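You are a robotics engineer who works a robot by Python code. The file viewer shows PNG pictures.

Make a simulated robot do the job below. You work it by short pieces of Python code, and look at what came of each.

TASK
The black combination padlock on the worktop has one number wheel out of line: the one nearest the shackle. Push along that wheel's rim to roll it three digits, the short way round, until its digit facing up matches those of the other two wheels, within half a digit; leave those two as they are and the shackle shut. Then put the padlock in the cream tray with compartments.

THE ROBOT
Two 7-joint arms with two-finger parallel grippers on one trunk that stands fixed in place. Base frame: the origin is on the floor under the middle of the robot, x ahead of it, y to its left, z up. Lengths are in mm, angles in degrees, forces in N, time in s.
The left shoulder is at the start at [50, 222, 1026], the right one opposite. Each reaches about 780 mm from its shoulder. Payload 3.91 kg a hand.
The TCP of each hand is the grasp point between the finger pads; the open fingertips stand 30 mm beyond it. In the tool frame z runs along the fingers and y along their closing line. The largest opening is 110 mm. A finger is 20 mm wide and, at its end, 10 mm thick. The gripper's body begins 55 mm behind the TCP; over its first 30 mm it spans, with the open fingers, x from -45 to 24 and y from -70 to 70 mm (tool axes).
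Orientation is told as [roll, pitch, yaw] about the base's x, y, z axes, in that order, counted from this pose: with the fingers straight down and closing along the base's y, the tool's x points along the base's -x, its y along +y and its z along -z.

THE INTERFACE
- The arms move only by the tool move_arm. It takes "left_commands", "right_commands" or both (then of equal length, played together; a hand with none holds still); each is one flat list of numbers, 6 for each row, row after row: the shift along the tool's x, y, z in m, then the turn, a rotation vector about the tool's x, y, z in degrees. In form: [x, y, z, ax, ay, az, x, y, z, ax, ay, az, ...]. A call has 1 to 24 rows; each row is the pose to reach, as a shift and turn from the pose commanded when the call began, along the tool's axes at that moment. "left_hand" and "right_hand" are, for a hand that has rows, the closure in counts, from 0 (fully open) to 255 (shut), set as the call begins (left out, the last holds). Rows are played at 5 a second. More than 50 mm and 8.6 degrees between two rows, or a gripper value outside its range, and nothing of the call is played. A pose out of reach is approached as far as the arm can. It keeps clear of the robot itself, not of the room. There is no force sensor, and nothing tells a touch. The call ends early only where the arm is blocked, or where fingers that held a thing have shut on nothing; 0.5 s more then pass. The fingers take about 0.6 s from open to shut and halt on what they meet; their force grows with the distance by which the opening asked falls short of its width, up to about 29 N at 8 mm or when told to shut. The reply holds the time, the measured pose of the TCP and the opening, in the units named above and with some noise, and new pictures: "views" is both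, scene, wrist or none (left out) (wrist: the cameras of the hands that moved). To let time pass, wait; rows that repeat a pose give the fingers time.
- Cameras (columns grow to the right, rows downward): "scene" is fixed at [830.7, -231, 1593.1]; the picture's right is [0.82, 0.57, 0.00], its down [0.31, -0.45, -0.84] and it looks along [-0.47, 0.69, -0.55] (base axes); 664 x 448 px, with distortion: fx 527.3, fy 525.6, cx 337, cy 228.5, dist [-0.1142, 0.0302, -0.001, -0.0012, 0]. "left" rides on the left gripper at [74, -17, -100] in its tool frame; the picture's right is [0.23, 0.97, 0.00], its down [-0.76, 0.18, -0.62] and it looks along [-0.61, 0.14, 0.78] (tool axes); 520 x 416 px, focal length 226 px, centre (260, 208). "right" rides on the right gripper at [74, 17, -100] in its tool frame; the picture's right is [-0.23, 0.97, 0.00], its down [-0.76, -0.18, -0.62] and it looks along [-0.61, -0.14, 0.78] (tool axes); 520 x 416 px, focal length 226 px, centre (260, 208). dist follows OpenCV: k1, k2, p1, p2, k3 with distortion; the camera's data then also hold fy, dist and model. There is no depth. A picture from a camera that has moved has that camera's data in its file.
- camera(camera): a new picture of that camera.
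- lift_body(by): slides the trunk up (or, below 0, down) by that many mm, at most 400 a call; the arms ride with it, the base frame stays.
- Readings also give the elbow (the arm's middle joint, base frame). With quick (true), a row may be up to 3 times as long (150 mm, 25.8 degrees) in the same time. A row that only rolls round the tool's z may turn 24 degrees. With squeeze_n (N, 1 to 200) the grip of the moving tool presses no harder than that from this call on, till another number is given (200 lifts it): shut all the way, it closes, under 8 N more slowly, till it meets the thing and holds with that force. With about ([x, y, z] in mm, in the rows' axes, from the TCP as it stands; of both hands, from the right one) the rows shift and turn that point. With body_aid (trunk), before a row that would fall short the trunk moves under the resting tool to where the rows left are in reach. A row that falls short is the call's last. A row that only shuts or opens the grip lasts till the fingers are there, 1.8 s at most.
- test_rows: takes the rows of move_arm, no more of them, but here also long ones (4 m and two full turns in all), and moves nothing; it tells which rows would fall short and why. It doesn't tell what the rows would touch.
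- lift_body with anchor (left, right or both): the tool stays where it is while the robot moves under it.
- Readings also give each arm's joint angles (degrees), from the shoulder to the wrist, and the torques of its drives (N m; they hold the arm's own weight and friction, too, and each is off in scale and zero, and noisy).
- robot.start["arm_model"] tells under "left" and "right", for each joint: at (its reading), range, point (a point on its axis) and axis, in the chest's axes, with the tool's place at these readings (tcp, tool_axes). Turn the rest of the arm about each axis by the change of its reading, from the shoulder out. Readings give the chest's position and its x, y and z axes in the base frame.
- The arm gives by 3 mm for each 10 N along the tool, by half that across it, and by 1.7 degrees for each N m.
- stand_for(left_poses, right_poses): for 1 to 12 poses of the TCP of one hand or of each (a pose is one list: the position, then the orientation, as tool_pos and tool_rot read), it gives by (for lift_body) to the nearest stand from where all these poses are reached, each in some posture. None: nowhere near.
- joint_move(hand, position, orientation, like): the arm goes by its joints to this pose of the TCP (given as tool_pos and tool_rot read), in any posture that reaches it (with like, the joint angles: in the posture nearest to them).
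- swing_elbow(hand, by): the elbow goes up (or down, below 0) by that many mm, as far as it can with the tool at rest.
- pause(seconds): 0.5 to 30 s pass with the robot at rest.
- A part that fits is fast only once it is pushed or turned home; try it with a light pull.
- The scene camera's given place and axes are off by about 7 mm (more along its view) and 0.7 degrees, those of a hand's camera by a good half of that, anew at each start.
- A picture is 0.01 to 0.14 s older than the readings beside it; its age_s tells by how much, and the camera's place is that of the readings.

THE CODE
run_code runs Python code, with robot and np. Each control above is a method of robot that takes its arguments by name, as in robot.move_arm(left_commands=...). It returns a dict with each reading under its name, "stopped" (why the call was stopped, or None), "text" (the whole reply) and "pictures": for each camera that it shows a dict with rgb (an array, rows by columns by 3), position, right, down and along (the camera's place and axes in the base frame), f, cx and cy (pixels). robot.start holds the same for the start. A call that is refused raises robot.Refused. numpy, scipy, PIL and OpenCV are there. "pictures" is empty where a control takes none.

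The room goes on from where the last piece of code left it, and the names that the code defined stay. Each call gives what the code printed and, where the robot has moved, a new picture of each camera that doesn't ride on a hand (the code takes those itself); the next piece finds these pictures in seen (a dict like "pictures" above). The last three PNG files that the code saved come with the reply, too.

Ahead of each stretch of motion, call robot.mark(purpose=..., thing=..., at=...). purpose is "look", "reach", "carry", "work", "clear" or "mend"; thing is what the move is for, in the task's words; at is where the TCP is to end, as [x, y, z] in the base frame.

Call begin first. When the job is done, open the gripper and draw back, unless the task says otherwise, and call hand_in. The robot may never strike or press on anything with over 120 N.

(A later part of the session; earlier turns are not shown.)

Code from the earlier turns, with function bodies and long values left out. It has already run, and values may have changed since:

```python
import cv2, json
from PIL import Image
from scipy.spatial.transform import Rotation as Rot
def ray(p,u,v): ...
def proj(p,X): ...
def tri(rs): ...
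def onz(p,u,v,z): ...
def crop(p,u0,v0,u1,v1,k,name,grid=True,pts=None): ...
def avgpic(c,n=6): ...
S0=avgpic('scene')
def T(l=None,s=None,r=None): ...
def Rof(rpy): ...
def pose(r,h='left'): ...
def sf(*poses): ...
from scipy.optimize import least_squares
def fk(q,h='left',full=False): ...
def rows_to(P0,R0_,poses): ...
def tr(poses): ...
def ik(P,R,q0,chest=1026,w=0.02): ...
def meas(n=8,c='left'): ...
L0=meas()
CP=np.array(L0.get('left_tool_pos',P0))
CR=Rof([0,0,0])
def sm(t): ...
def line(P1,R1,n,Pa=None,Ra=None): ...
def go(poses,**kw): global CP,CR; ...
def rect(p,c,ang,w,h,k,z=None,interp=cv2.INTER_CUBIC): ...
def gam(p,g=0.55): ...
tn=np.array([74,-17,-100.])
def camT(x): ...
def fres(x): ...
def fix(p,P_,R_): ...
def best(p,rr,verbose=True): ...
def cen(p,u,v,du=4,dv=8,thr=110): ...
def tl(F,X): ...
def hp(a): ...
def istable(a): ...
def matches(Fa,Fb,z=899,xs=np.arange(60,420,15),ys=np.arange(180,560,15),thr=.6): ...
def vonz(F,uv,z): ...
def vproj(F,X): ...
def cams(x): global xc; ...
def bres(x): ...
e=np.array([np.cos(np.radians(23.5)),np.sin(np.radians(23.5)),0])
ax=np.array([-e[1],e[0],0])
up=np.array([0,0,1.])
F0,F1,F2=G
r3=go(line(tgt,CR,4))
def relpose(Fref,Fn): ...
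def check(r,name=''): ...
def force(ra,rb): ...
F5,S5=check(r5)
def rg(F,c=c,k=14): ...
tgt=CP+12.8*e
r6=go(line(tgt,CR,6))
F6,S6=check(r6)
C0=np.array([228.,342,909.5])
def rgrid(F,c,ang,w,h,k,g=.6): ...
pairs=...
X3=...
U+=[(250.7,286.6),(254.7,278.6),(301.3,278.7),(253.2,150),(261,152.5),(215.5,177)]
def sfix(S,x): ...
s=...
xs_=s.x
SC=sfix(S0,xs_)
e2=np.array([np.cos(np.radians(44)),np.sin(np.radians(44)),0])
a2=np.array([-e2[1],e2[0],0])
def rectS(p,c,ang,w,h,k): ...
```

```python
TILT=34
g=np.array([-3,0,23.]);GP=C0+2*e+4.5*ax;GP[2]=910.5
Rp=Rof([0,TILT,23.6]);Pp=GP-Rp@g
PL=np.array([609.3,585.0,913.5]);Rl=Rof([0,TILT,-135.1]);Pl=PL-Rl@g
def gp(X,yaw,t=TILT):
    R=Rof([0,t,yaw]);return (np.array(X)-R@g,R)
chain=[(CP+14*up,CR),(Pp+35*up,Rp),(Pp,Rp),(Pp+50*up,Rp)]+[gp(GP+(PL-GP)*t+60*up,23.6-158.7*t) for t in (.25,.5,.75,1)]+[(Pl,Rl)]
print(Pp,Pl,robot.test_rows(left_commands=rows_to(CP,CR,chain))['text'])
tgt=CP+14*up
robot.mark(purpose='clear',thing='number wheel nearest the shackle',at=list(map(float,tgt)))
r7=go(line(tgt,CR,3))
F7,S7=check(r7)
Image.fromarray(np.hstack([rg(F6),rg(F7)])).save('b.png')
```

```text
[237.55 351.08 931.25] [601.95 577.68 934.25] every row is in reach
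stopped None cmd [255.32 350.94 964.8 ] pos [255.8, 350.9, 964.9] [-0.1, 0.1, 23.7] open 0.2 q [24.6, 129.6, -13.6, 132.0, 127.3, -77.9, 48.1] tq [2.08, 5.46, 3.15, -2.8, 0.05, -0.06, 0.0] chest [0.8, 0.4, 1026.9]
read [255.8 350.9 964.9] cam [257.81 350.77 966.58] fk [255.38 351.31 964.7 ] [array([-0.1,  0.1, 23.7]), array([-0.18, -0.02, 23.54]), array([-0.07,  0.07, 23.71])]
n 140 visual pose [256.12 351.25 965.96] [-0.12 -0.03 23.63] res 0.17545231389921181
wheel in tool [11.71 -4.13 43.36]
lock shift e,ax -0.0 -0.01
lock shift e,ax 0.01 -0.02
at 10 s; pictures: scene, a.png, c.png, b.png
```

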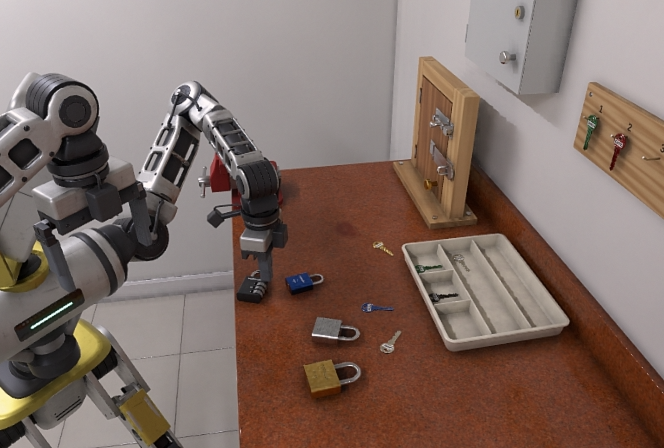

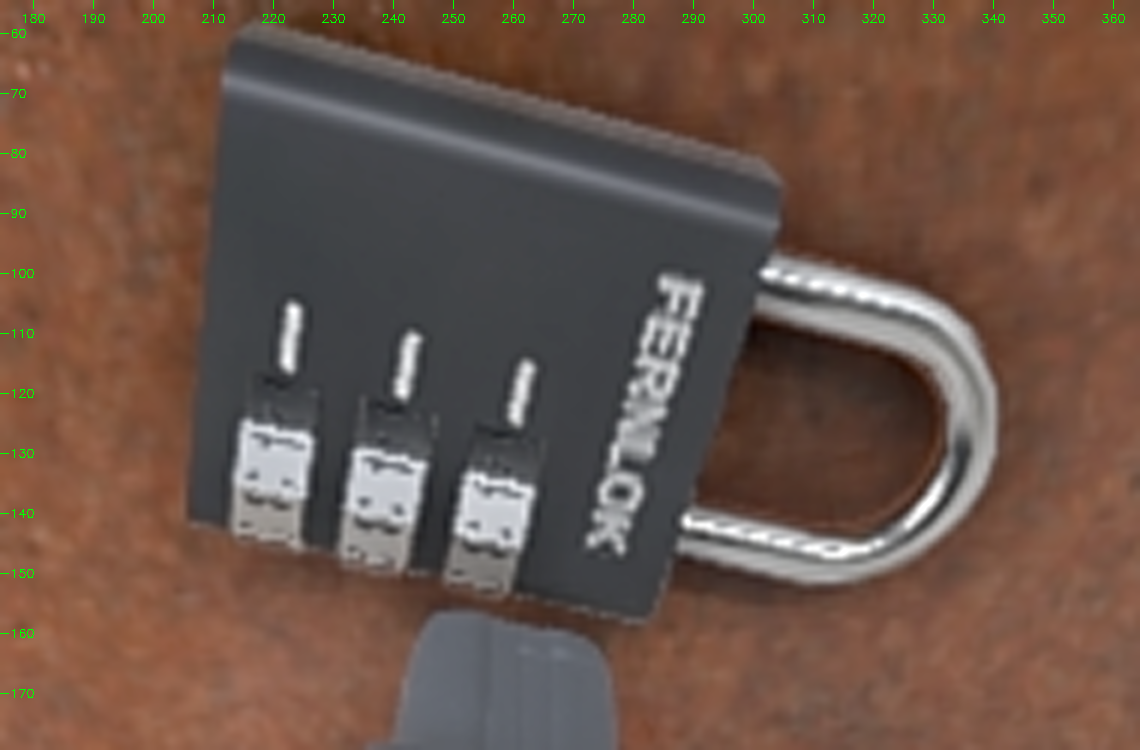

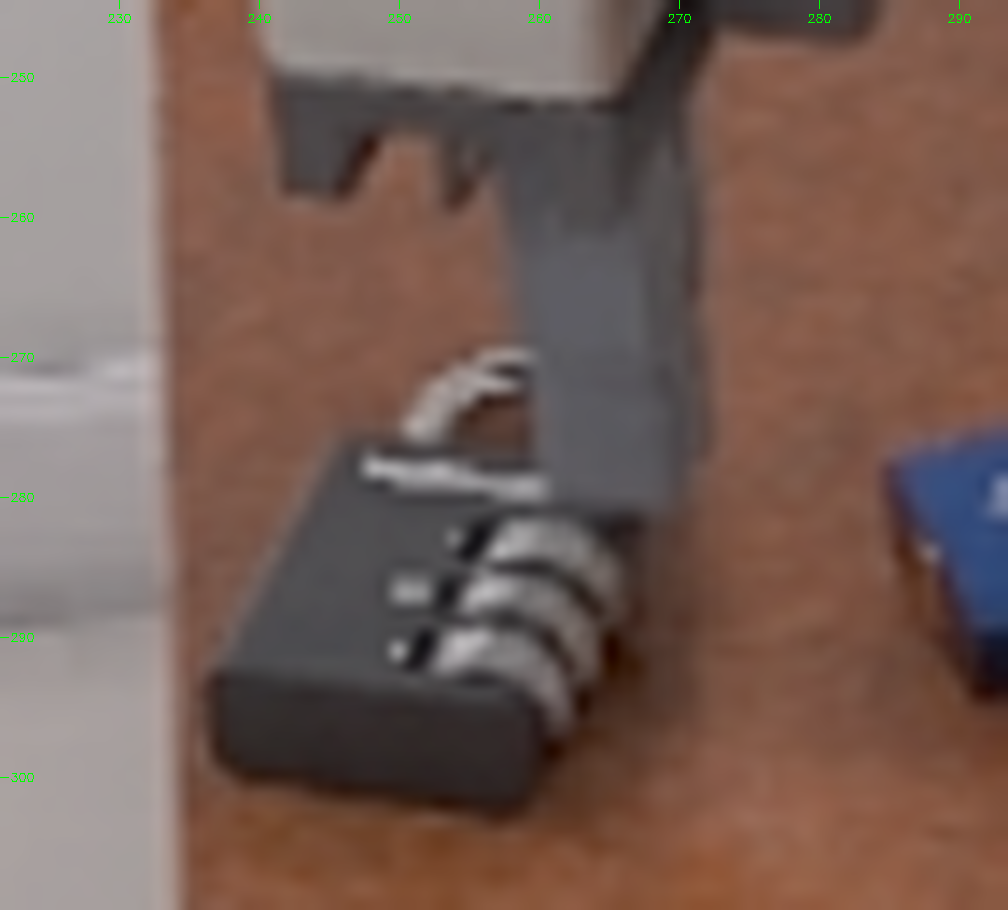

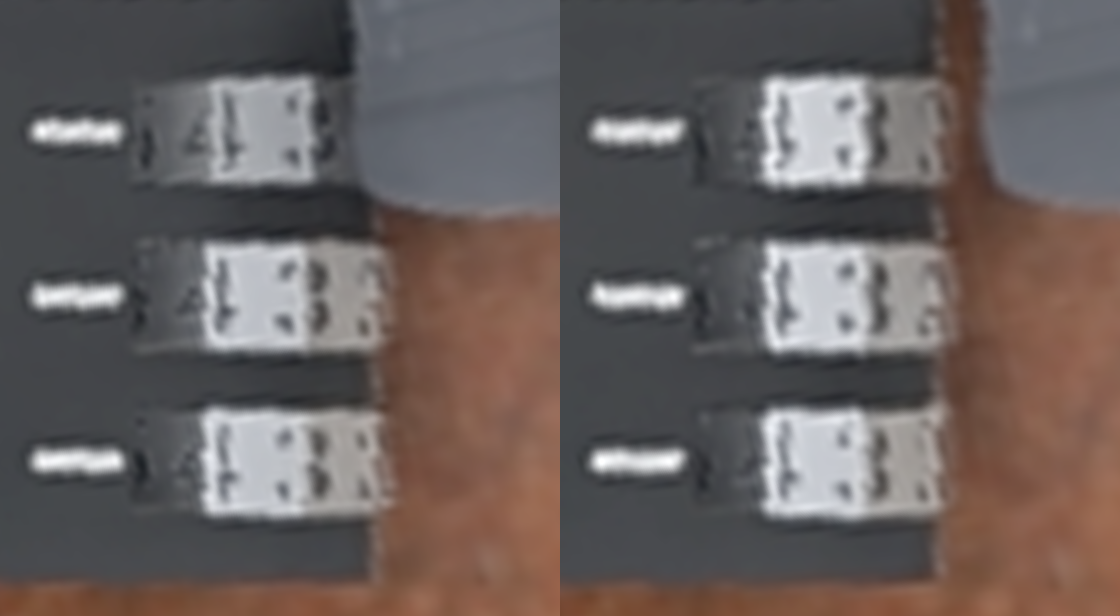

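```python
ps=[];Pa_=CP.copy();Pt=Pp-np.array([.6,.2,0])
for i in range(1,13):
    t=sm(min(i/9,1));tz=sm(np.clip((i-5)/7,0,1))
    P=Pa_+(Pt-Pa_)*np.array([t,t,tz]);ps.append((P,Rof([0,TILT*t,23.6])))
robot.mark(purpose='reach',thing='black combination padlock',at=list(map(float,Pt)))
r8=go(ps,left_hand=0)
L8=meas(12);F8=best(L8,r8);S8=avgpic('scene',8);F8=relpose(F2,F8)
print('grip point in tool',tl(F8,C0+2*e+4.5*ax),'lowest corners',[F8['P']+F8['R']@[-10,y,30] for y in(-55,55)])
crop(gam(L8,.75),110,60,430,280,3,'a.png');crop(gam(S8,.7),215,225,335,325,9,'c.png')
```

```text
stopped None cmd [236.95 350.88 931.25] pos [238.0, 351.0, 931.5] [-0.3, 33.7, 23.6] open 110.2 q [-1.2, 122.7, -6.9, 117.6, 140.0, -94.0, 41.0] tq [4.02, 6.25, 3.24, -1.52, 0.28, -0.28, 0.05] chest [0.8, 0.4, 1026.9]
read [238.  351.  931.5] cam [239.   350.52 931.45] fk [237.37 350.87 931.53] [array([-0.3, 33.7, 23.6]), array([-0.41, 33.71, 23.48]), array([-0.2 , 33.73, 23.63])]
n 34 visual pose [239.5  351.43 932.48] [-0.22 33.68 23.58] res 0.23056935246505458
grip point in tool [-2.5   0.55 25.94] lowest corners [array([254.03, 297.64, 902.14]), array([209.82, 398.37, 901.79])]
at 13 s; pictures: scene, a.png, c.png
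```

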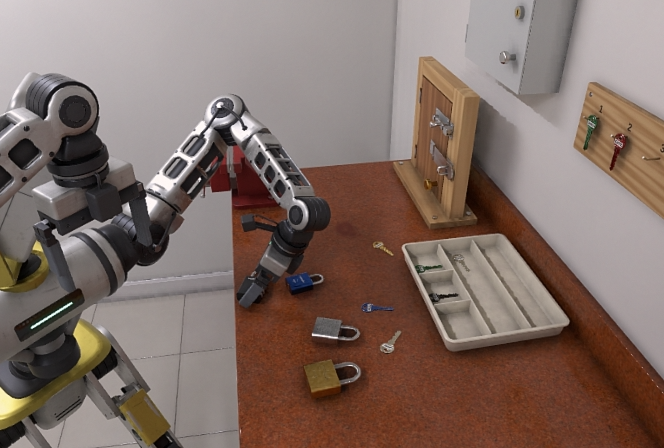

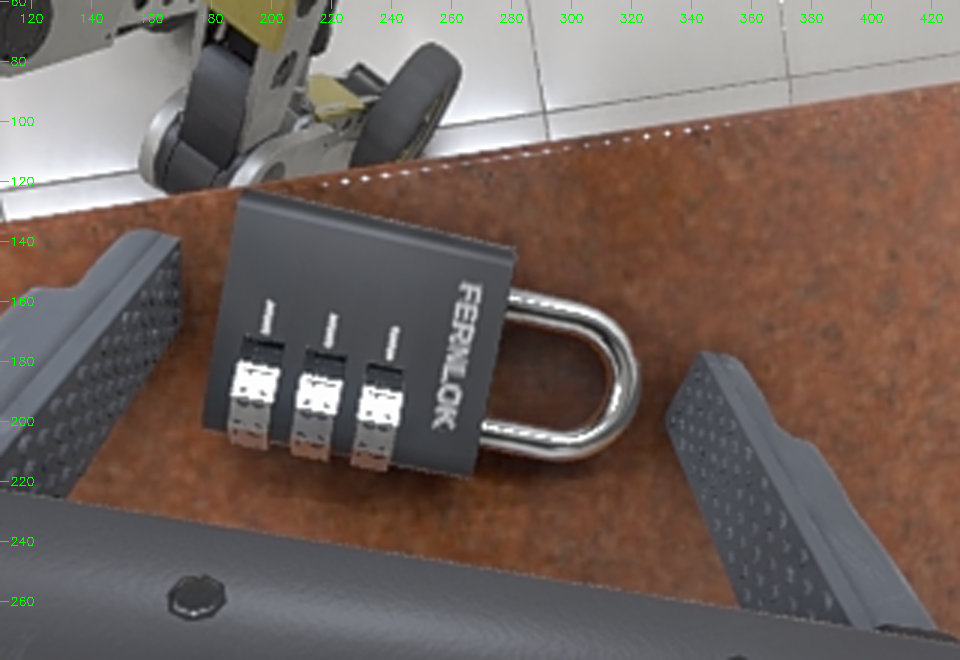

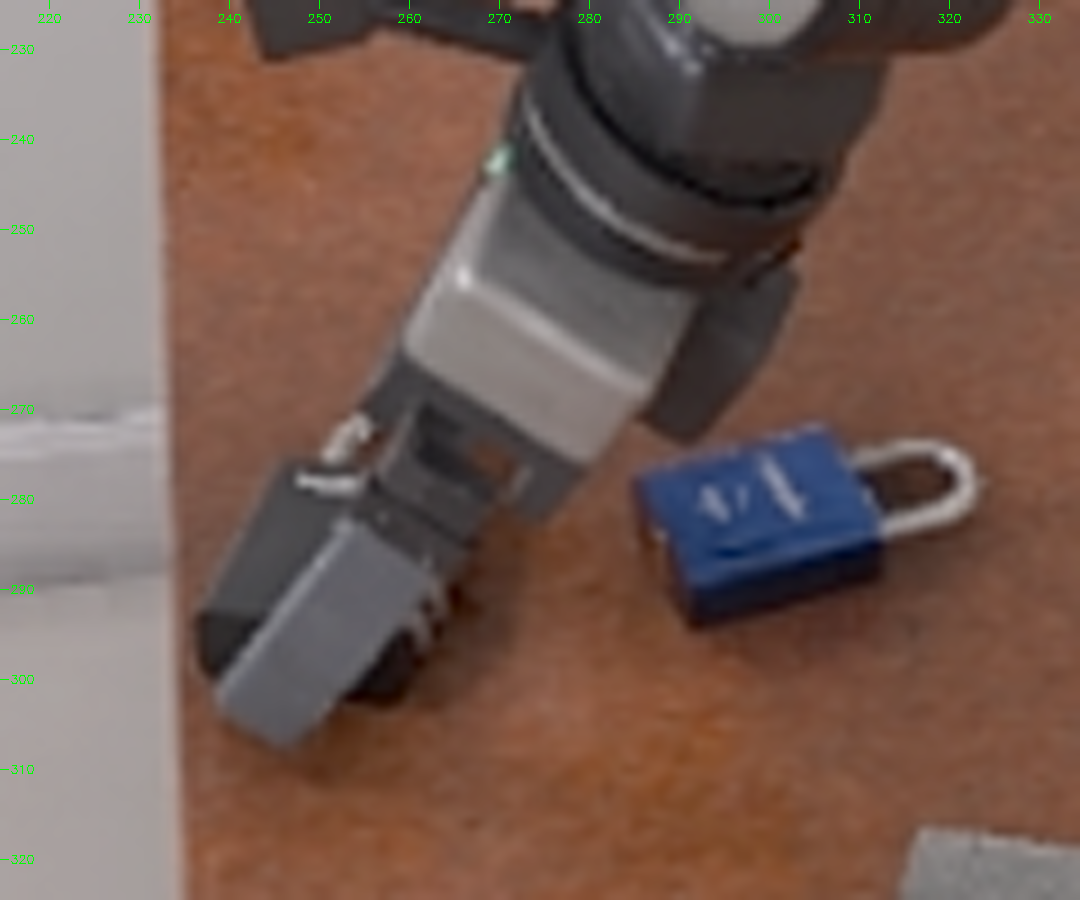

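```python
tgt=CP-1.5*e-0.5*up
robot.mark(purpose='reach',thing='black combination padlock',at=list(map(float,tgt)))
r9=go([(tgt,CR)]*4,left_hand=255,squeeze_n=18)
L9=meas(12);F9=best(L9,r9);S9=avgpic('scene',8);F9=relpose(F2,F9)
print('grip point in tool',tl(F9,C0+2*e+4.5*ax),'force',force(r8,r9))
crop(gam(L9,.75),130,90,390,260,4,'a.png');crop(gam(S9,.7),215,225,335,325,9,'c.png')
```

```text
stopped None cmd [235.57 350.28 930.75] pos [236.7, 349.4, 931.9] [0.2, 33.9, 23.9] open 88.0 q [-1.3, 122.9, -6.7, 117.9, 140.1, -93.9, 41.4] tq [3.64, 6.67, 3.21, -1.79, 0.2, -0.39, 0.13] chest [0.8, 0.3, 1026.9]
read [236.7 349.4 931.9] cam [237.47 349.1  933.53] fk [236.7  349.52 931.81] [array([ 0.2, 33.9, 23.9]), array([ 0.01, 33.85, 23.61]), array([ 0.14, 33.75, 23.86])]
n 36 visual pose [238.39 350.14 932.74] [ 0.2  33.76 23.8 ] res 0.20900497552536562
grip point in tool [-3.96  1.14 25.31] force [ 0.18 -1.31 -0.08]
at 14 s; pictures: scene, a.png, c.png
```

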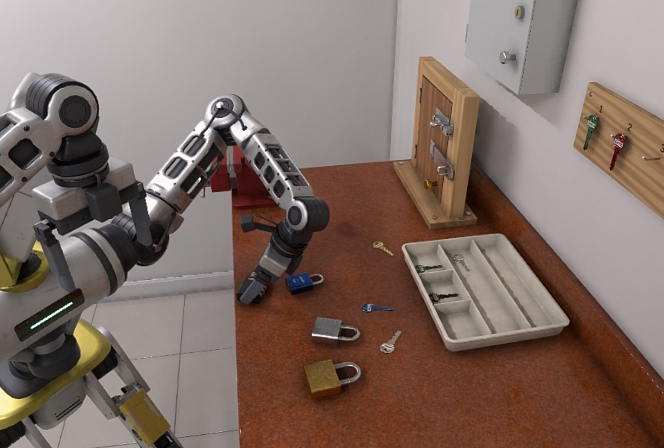

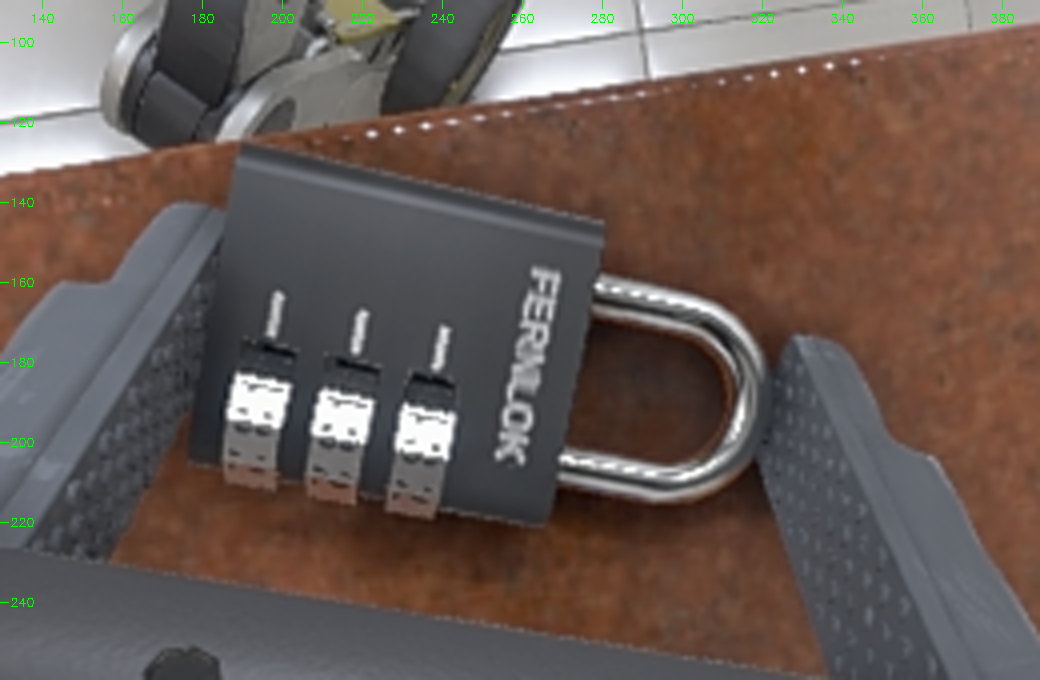

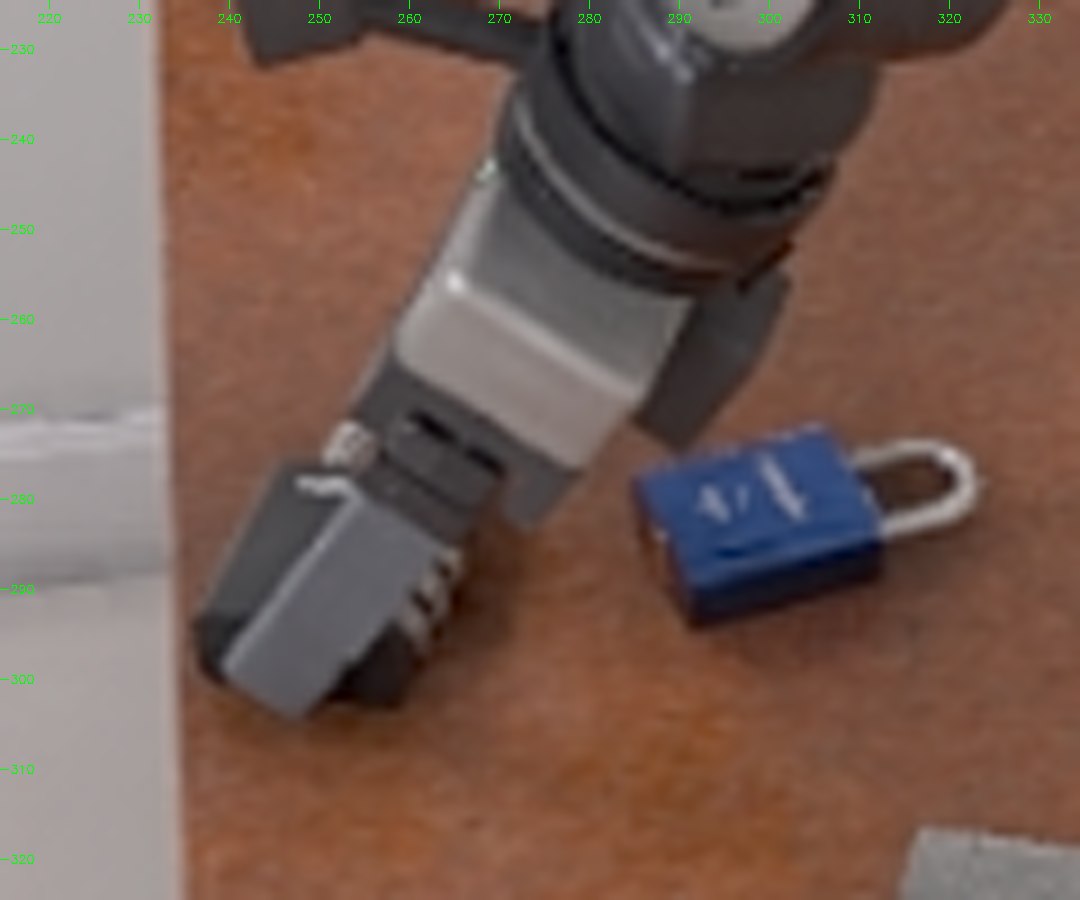

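```python
Pg=CP.copy()
tgt=CP+35*up+8*e2
robot.mark(purpose='carry',thing='black combination padlock',at=list(map(float,tgt)))
r10=go(line(tgt,CR,4))
L10=meas(12);F10=best(L10,r10)
print('force',force(r8,r10))
for q in [(198,167.5),(219,172),(239.7,176.3)]: print(np.array(cen(L9,*q,dv=7)),np.array(cen(L10,*q,dv=7)))
crop(gam(L10,.75),130,90,390,260,4,'a.png')
g=np.array([-4,0,24.3])
X0=CP+CR@g; PL=np.array([609.3,585.0,(Pg+CR@g)[2]+3]);print(X0,PL)
vel=np.array([.25,.6,.9]+[1]*17+[.9,.7,.45,.2]);tt=np.cumsum(vel)/vel.sum();print(158.7/vel.sum())
X1=PL+48*up
carry=[gp(X0+(X1-X0)*t+up*28*np.sin(np.pi*t**.7),23.6-158.7*t) for t in tt]
print(robot.test_rows(left_commands=rows_to(CP,CR,carry))['text'])
q=np.array(r10['left_joint angles'])
for P,R in carry[::3]+[carry[-1]]:
    q,er=ik(P,R,q);pts=fk(q,full=True)[2]+[0,0,1026];print(P,'elbow',pts[3],'wrist',pts[5],'cam',P+R@tn,q.round(),round(er,1))
```

```text
stopped None cmd [241.33 355.84 965.75] pos [242.2, 354.9, 965.5] [-0.3, 34.0, 23.6] open 88.0 q [0.4, 125.4, -4.9, 113.8, 143.9, -99.2, 39.4] tq [4.07, 6.98, 3.76, -2.25, 0.48, -0.48, -0.02] chest [0.9, 0.4, 1026.5]
read [242.2 354.9 965.5] cam [243.81 356.41 966.33] fk [242.83 355.78 965.9 ] [array([-0.3, 34. , 23.6]), array([-0.32, 34.13, 23.56]), array([-0.37, 34.03, 23.58])]
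force [-0.82 -0.96 -2.69]
[198.33 168.08] [198.37 168.09]
[219.29 172.46] [219.36 172.39]
[239.77 176.63] [239.81 176.66]
[231.91 351.72 943.36] [609.3  585.   911.36]
7.557142857142857
every row is in reach
[245.95 358.3  969.88] elbow [  73.03  463.96 1199.17] wrist [ 344.69  397.62 1127.37] cam [ 247.19  340.5  1094.16] [  -1.  126.   -3.  113.  143. -100.   38.] 0.0
[291.59 382.78 987.07] elbow [ 122.68  442.69 1213.26] wrist [ 397.72  388.02 1144.58] cam [ 287.    365.53 1111.35] [ -16.  132.    8.  101.  138. -106.   17.] 0.0
[344.91 412.11 996.86] elbow [ 166.37  419.47 1217.08] wrist [ 444.83  376.06 1154.38] cam [ 334.03  397.96 1121.14] [ -26.  137.   16.   90.  128. -108.   -8.] 0.0
[ 396.73  441.98 1000.17] elbow [ 193.81  403.92 1213.79] wrist [ 475.01  370.21 1157.72] cam [ 381.24  433.12 1124.45] [ -33.  141.   19.   82.  118. -105.  -33.] 0.0
[447.38 472.92 998.98] elbow [ 208.43  399.39 1206.19] wrist [ 491.93  376.54 1156.54] cam [ 429.67  470.72 1123.26] [-37. 142.  21.  76. 108. -96. -56.] 0.0
[497.36 505.31 994.77] elbow [ 215.57  405.39 1193.32] wrist [ 501.29  399.21 1152.34] cam [ 480.17  510.1  1119.05] [-40. 141.  23.  71. 101. -84. -79.] 0.0
[547.29 539.28 988.84] elbow [ 223.34  416.37 1171.66] wrist [ 509.98  439.88 1146.41] cam [ 533.28  550.33 1113.12] [ -45.  138.   26.   62.   99.  -71. -104.] 0.0
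[590.99 569.93 983.16] elbow [ 242.05  419.86 1140.08] wrist [ 522.39  488.88 1140.73] cam [ 581.51  585.05 1107.45] [ -55.  136.   34.   46.  104.  -62. -135.] 0.0
[602.02 577.75 981.75] elbow [ 251.33  416.88 1128.63] wrist [ 526.73  502.88 1139.31] cam [ 593.87  593.62 1106.03] [ -59.  137.   38.   40.  107.  -61. -144.] 0.0
at 15 s; pictures: scene, a.png
```

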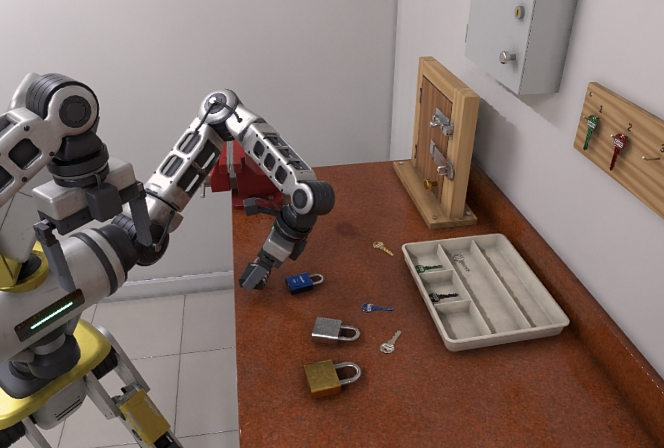

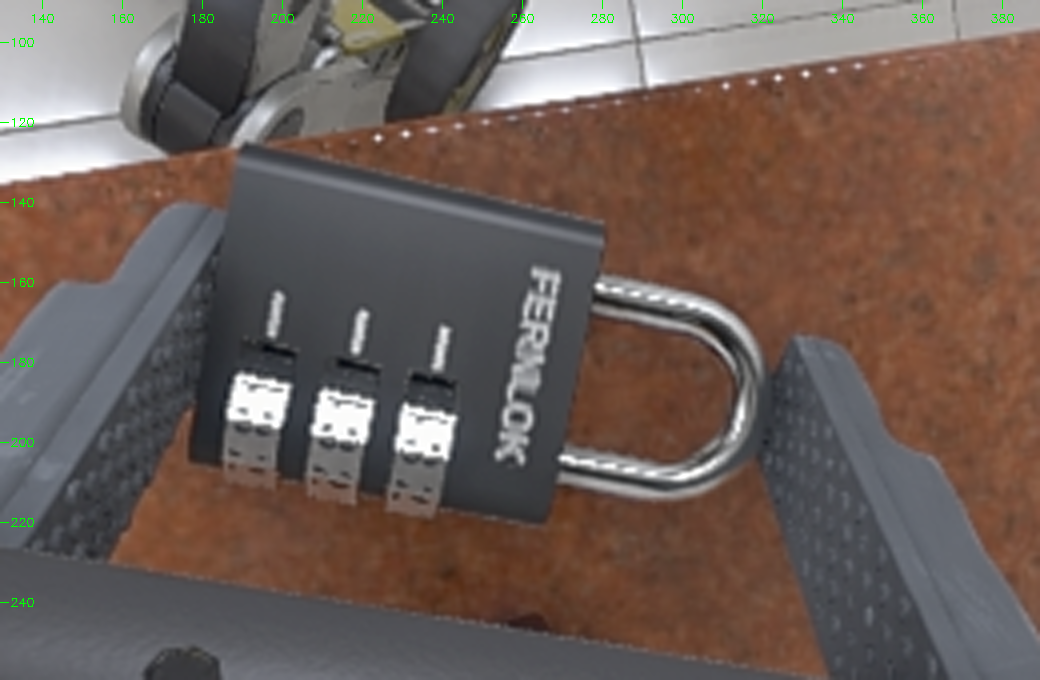

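```python
robot.mark(purpose='carry',thing='black combination padlock to the cream tray with compartments',at=list(map(float,carry[-1][0])))
r11=go(carry)
L11=meas(12);F11=best(L11,r11);S11=avgpic('scene',8)
for q in [(198,167.5),(219,172),(239.7,176.3)]: print(np.array(cen(L9,*q,dv=7)),np.array(cen(L11,*q,dv=7)))
crop(L11,0,0,520,300,2,'a.png')
Image.fromarray(rgrid(F11,[609.3,585,931],44.9,220,300,3,g=1)).save('b.png')
crop(S11,380,170,590,365,5,'c.png')
print('lock centre',F11['P']+F11['R']@g)
```

```text
stopped None cmd [602.02 577.75 981.75] pos [603.9, 577.1, 982.7] [0.1, 34.2, -134.9] open 88.0 q [-61.0, 135.6, 44.6, 39.2, 101.7, -62.9, -143.5] tq [12.32, 3.65, 2.63, -2.62, -0.4, 0.46, 0.04] chest [0.9, 0.5, 1026.7]
read [603.9 577.1 982.7] cam [603.34 576.81 982.61] fk [603.47 577.04 981.77] [array([   0.1,   34.2, -134.9]), array([   0.04,   34.22, -135.07]), array([   0.1 ,   34.15, -134.94])]
[198.33 168.08] [198.64 167.03]
[219.29 172.46] [219.26 172.99]
[239.77 176.63] [239.85 176.66]
lock centre [610.91 584.28 960.01]
at 20 s; pictures: scene, a.png, b.png, c.png
```

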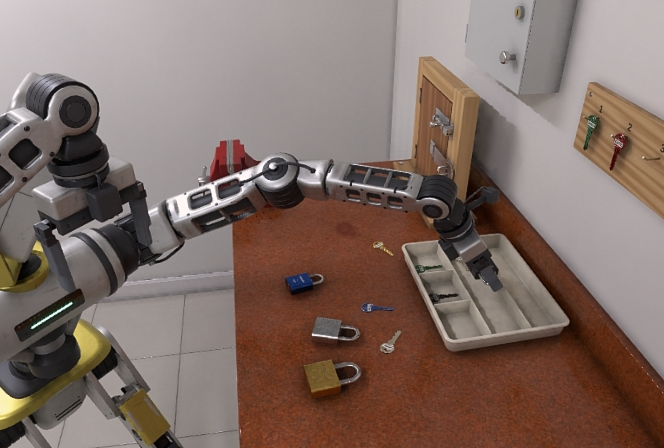

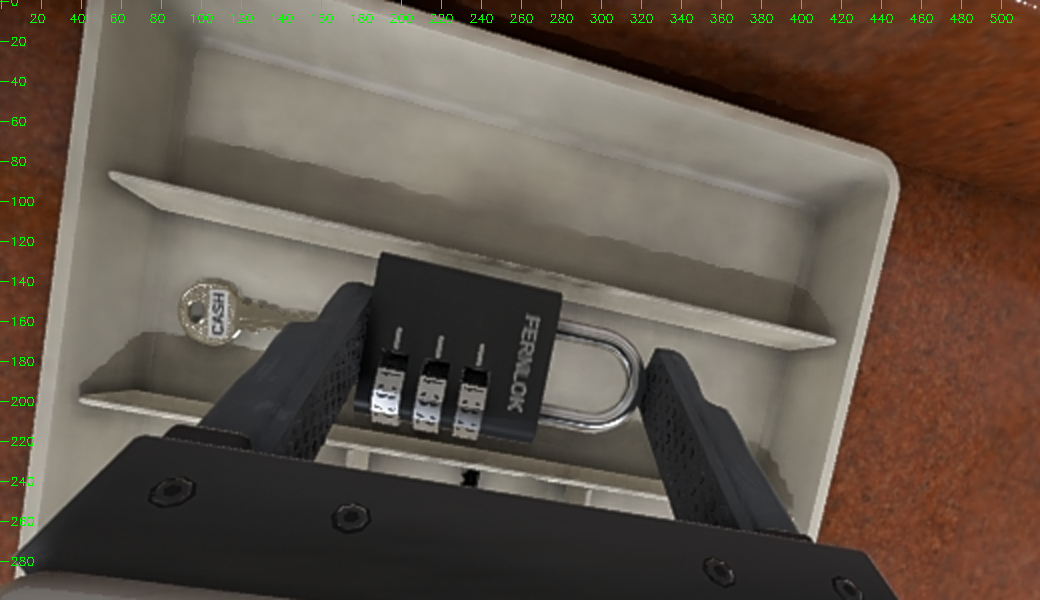

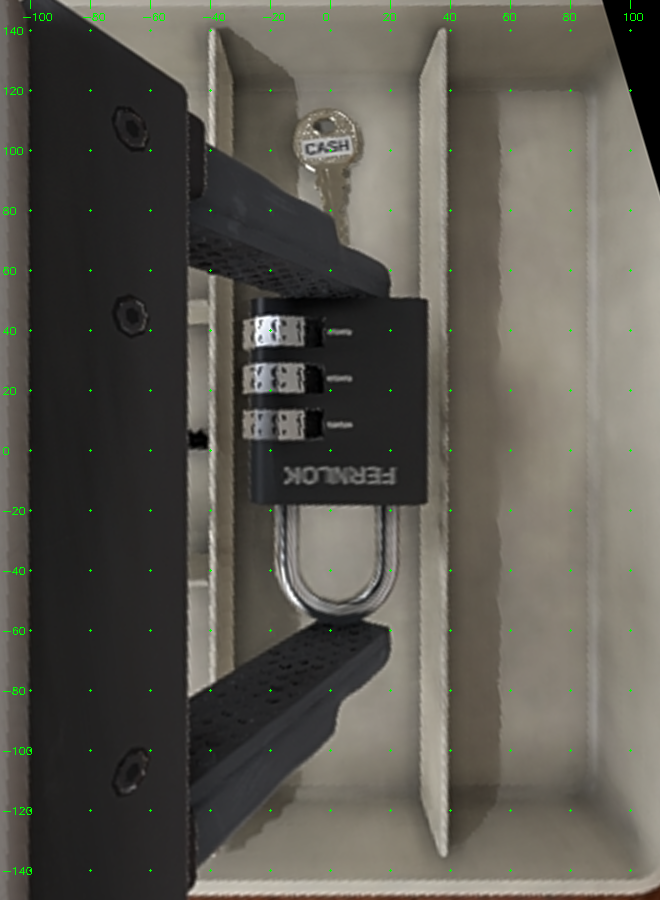

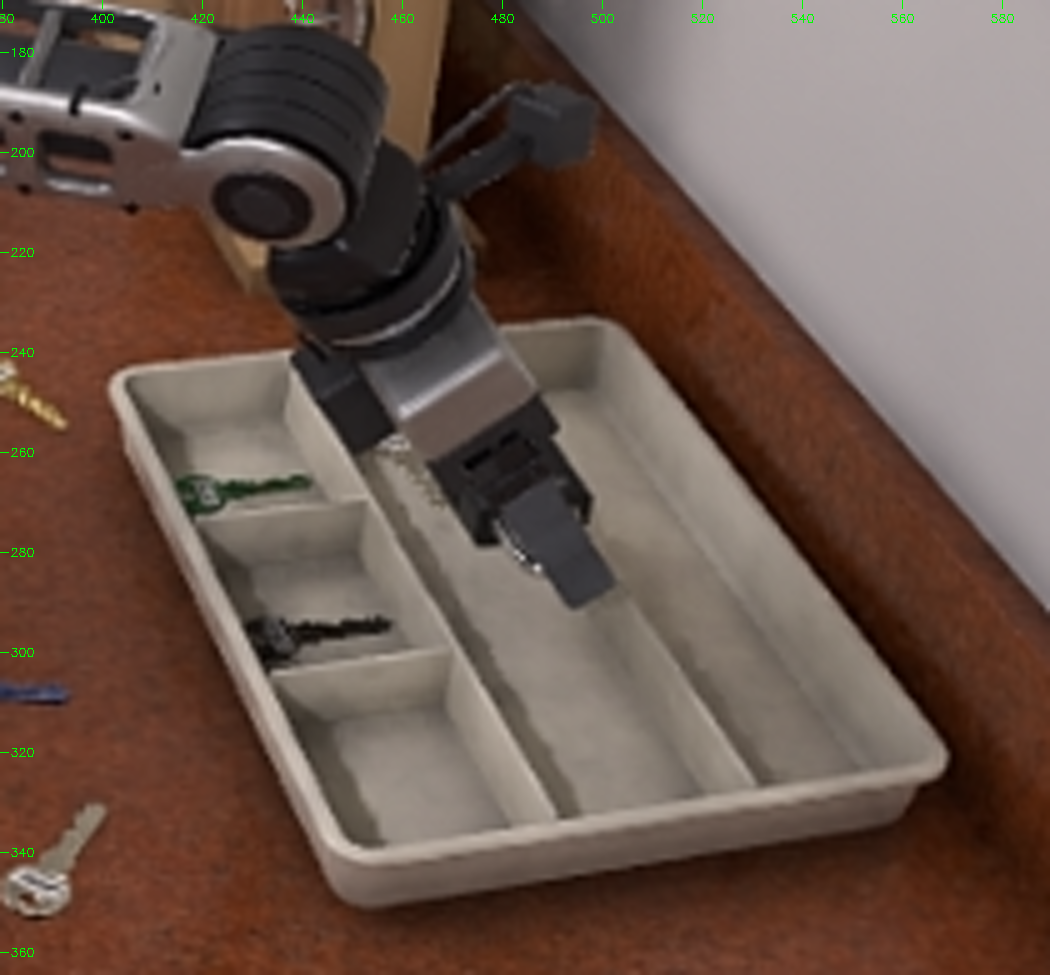

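```python
tgt=CP-49*up-3*a2
ps=line(tgt,CR,7);print(robot.test_rows(left_commands=rows_to(CP,CR,ps))['text'])
robot.mark(purpose='carry',thing='black combination padlock into the cream tray with compartments',at=list(map(float,tgt)))
r12=go(ps)
L12=meas(12);F12=best(L12,r12);S12=avgpic('scene',8)
print('force',force(r11,r12))
crop(L12,0,0,520,300,2,'a.png')
crop(S12,380,170,590,365,5,'c.png')
```

```text
every row is in reach
stopped None cmd [604.11 575.59 932.75] pos [604.8, 577.7, 936.9] [0.0, 34.3, -135.0] open 88.4 q [-64.2, 133.6, 43.3, 43.8, 99.9, -57.4, -138.9] tq [9.15, 3.33, 2.18, -1.6, -0.03, 0.18, 0.15] chest [0.4, 0.1, 1026.8]
read [604.8 577.7 936.9] cam [603.87 576.47 935.76] fk [604.57 577.27 934.98] [array([  -0. ,   34.3, -135. ]), array([  -0.05,   34.51, -135.15]), array([  -0.04,   34.34, -134.94])]
force [-2.17 -0.29  5.8 ]
at 22 s; pictures: scene, a.png, c.png
```

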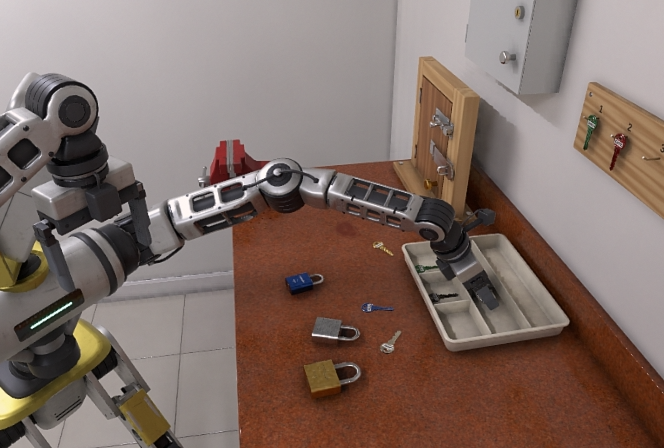

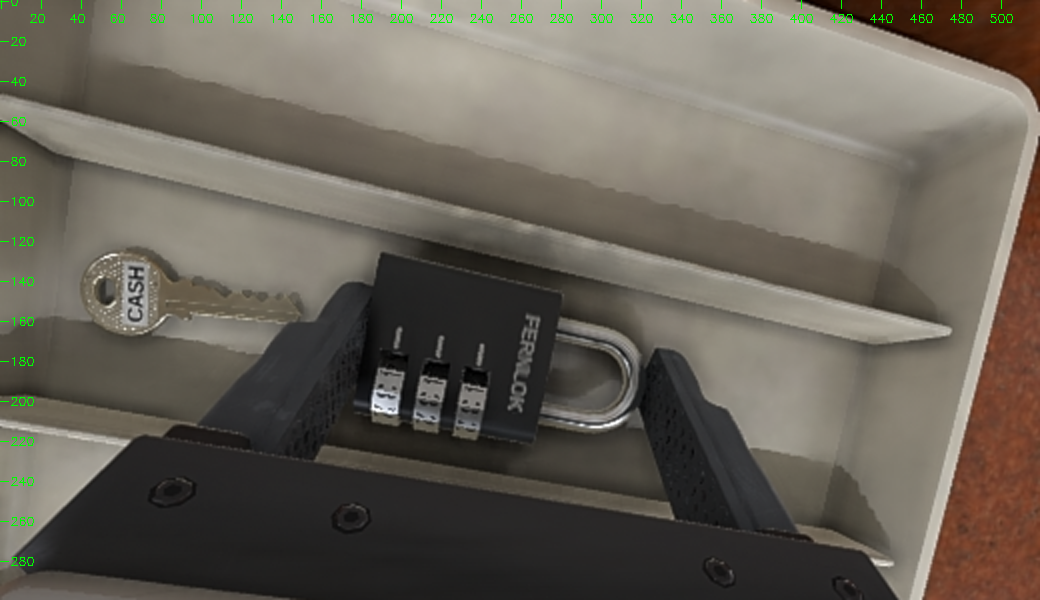

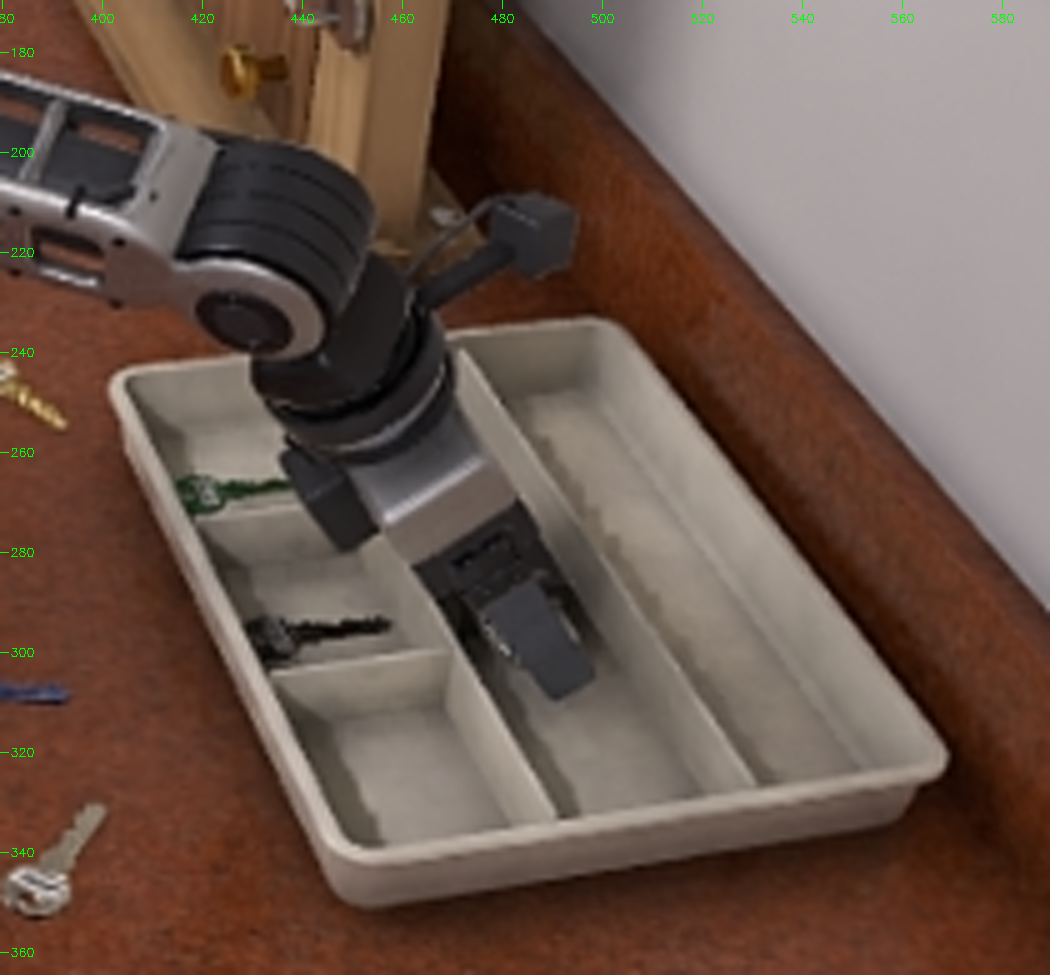

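```python
Ph=CP+2.5*up; tgt=Ph+125*up-70*e2
ps=[(Ph,CR)]*3+line(tgt,CR,8,Pa=Ph);print(robot.test_rows(left_commands=rows_to(CP,CR,ps))['text'])
robot.mark(purpose='clear',thing='black combination padlock in the cream tray',at=list(map(float,tgt)))
r13=go(ps,left_hand=0)
L13=meas(16);F13=best(L13,r13);S13=avgpic('scene',8)
crop(L13,0,0,520,300,2,'a.png')
q=dict(F13);q['rgb']=gam(F13,.75)
Image.fromarray(rect(q,[611,584,926],224.9,80,110,8)).save('b.png')
Image.fromarray(np.hstack([S0['rgb'][130:420,210:590],S13['rgb'][130:420,210:590]])).resize((1520,580),Image.BICUBIC).save('c.png')
```

```text
every row is in reach
stopped None cmd [ 553.75  526.97 1060.25] pos [553.0, 526.4, 1061.3] [-0.2, 33.8, -135.0] open 109.8 q [-40.6, 130.8, 40.7, 61.8, 95.1, -74.1, -132.1] tq [9.44, 5.85, 3.74, -2.28, -0.25, 0.19, 0.0] chest [0.8, 0.4, 1026.7]
read [ 553.   526.4 1061.3] cam [ 553.81  527.1  1061.95] fk [ 553.58  526.29 1060.74] [array([  -0.2,   33.8, -135. ]), array([  -0.28,   34.01, -135.28]), array([  -0.16,   33.85, -135.06])]
at 25 s; pictures: scene, a.png, b.png, c.png
```

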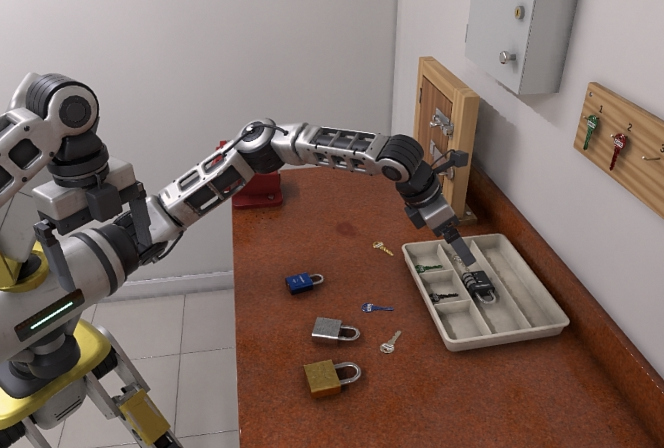

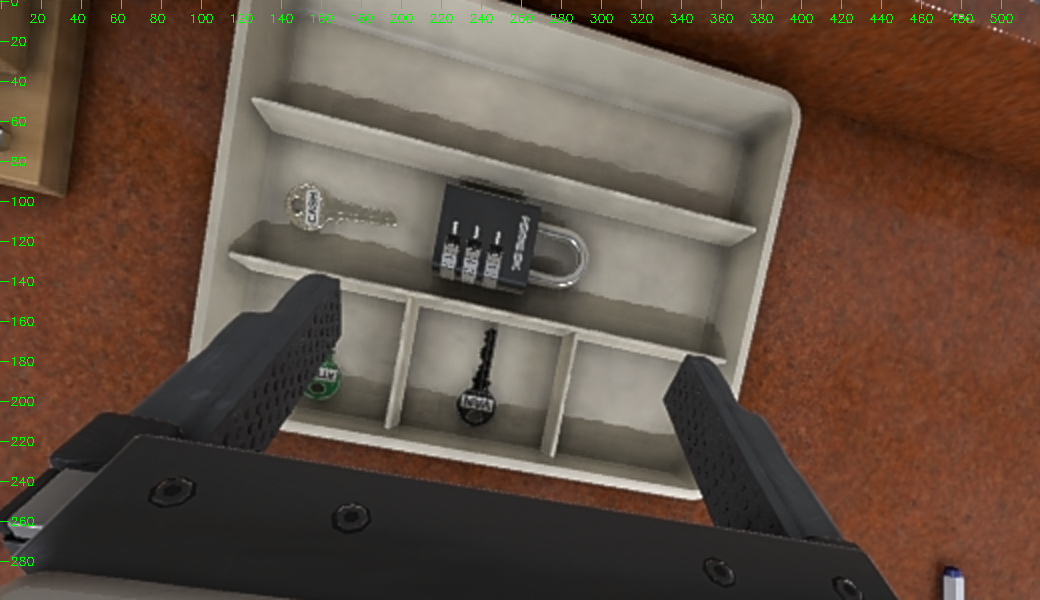

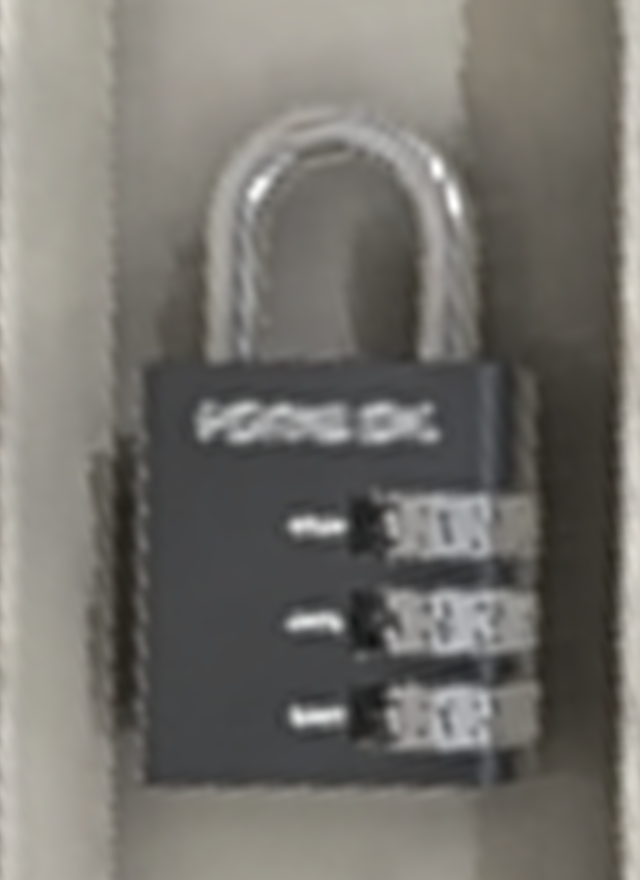

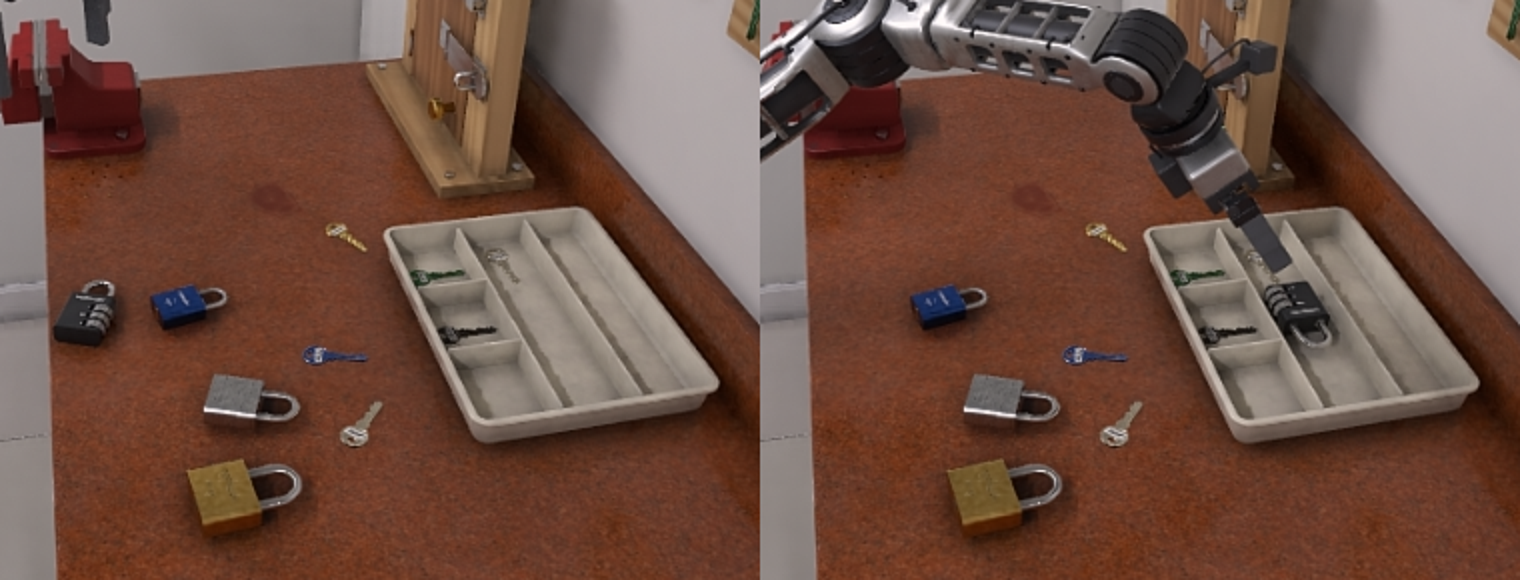

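Request:
hand_in()

```text
Handed in.
```

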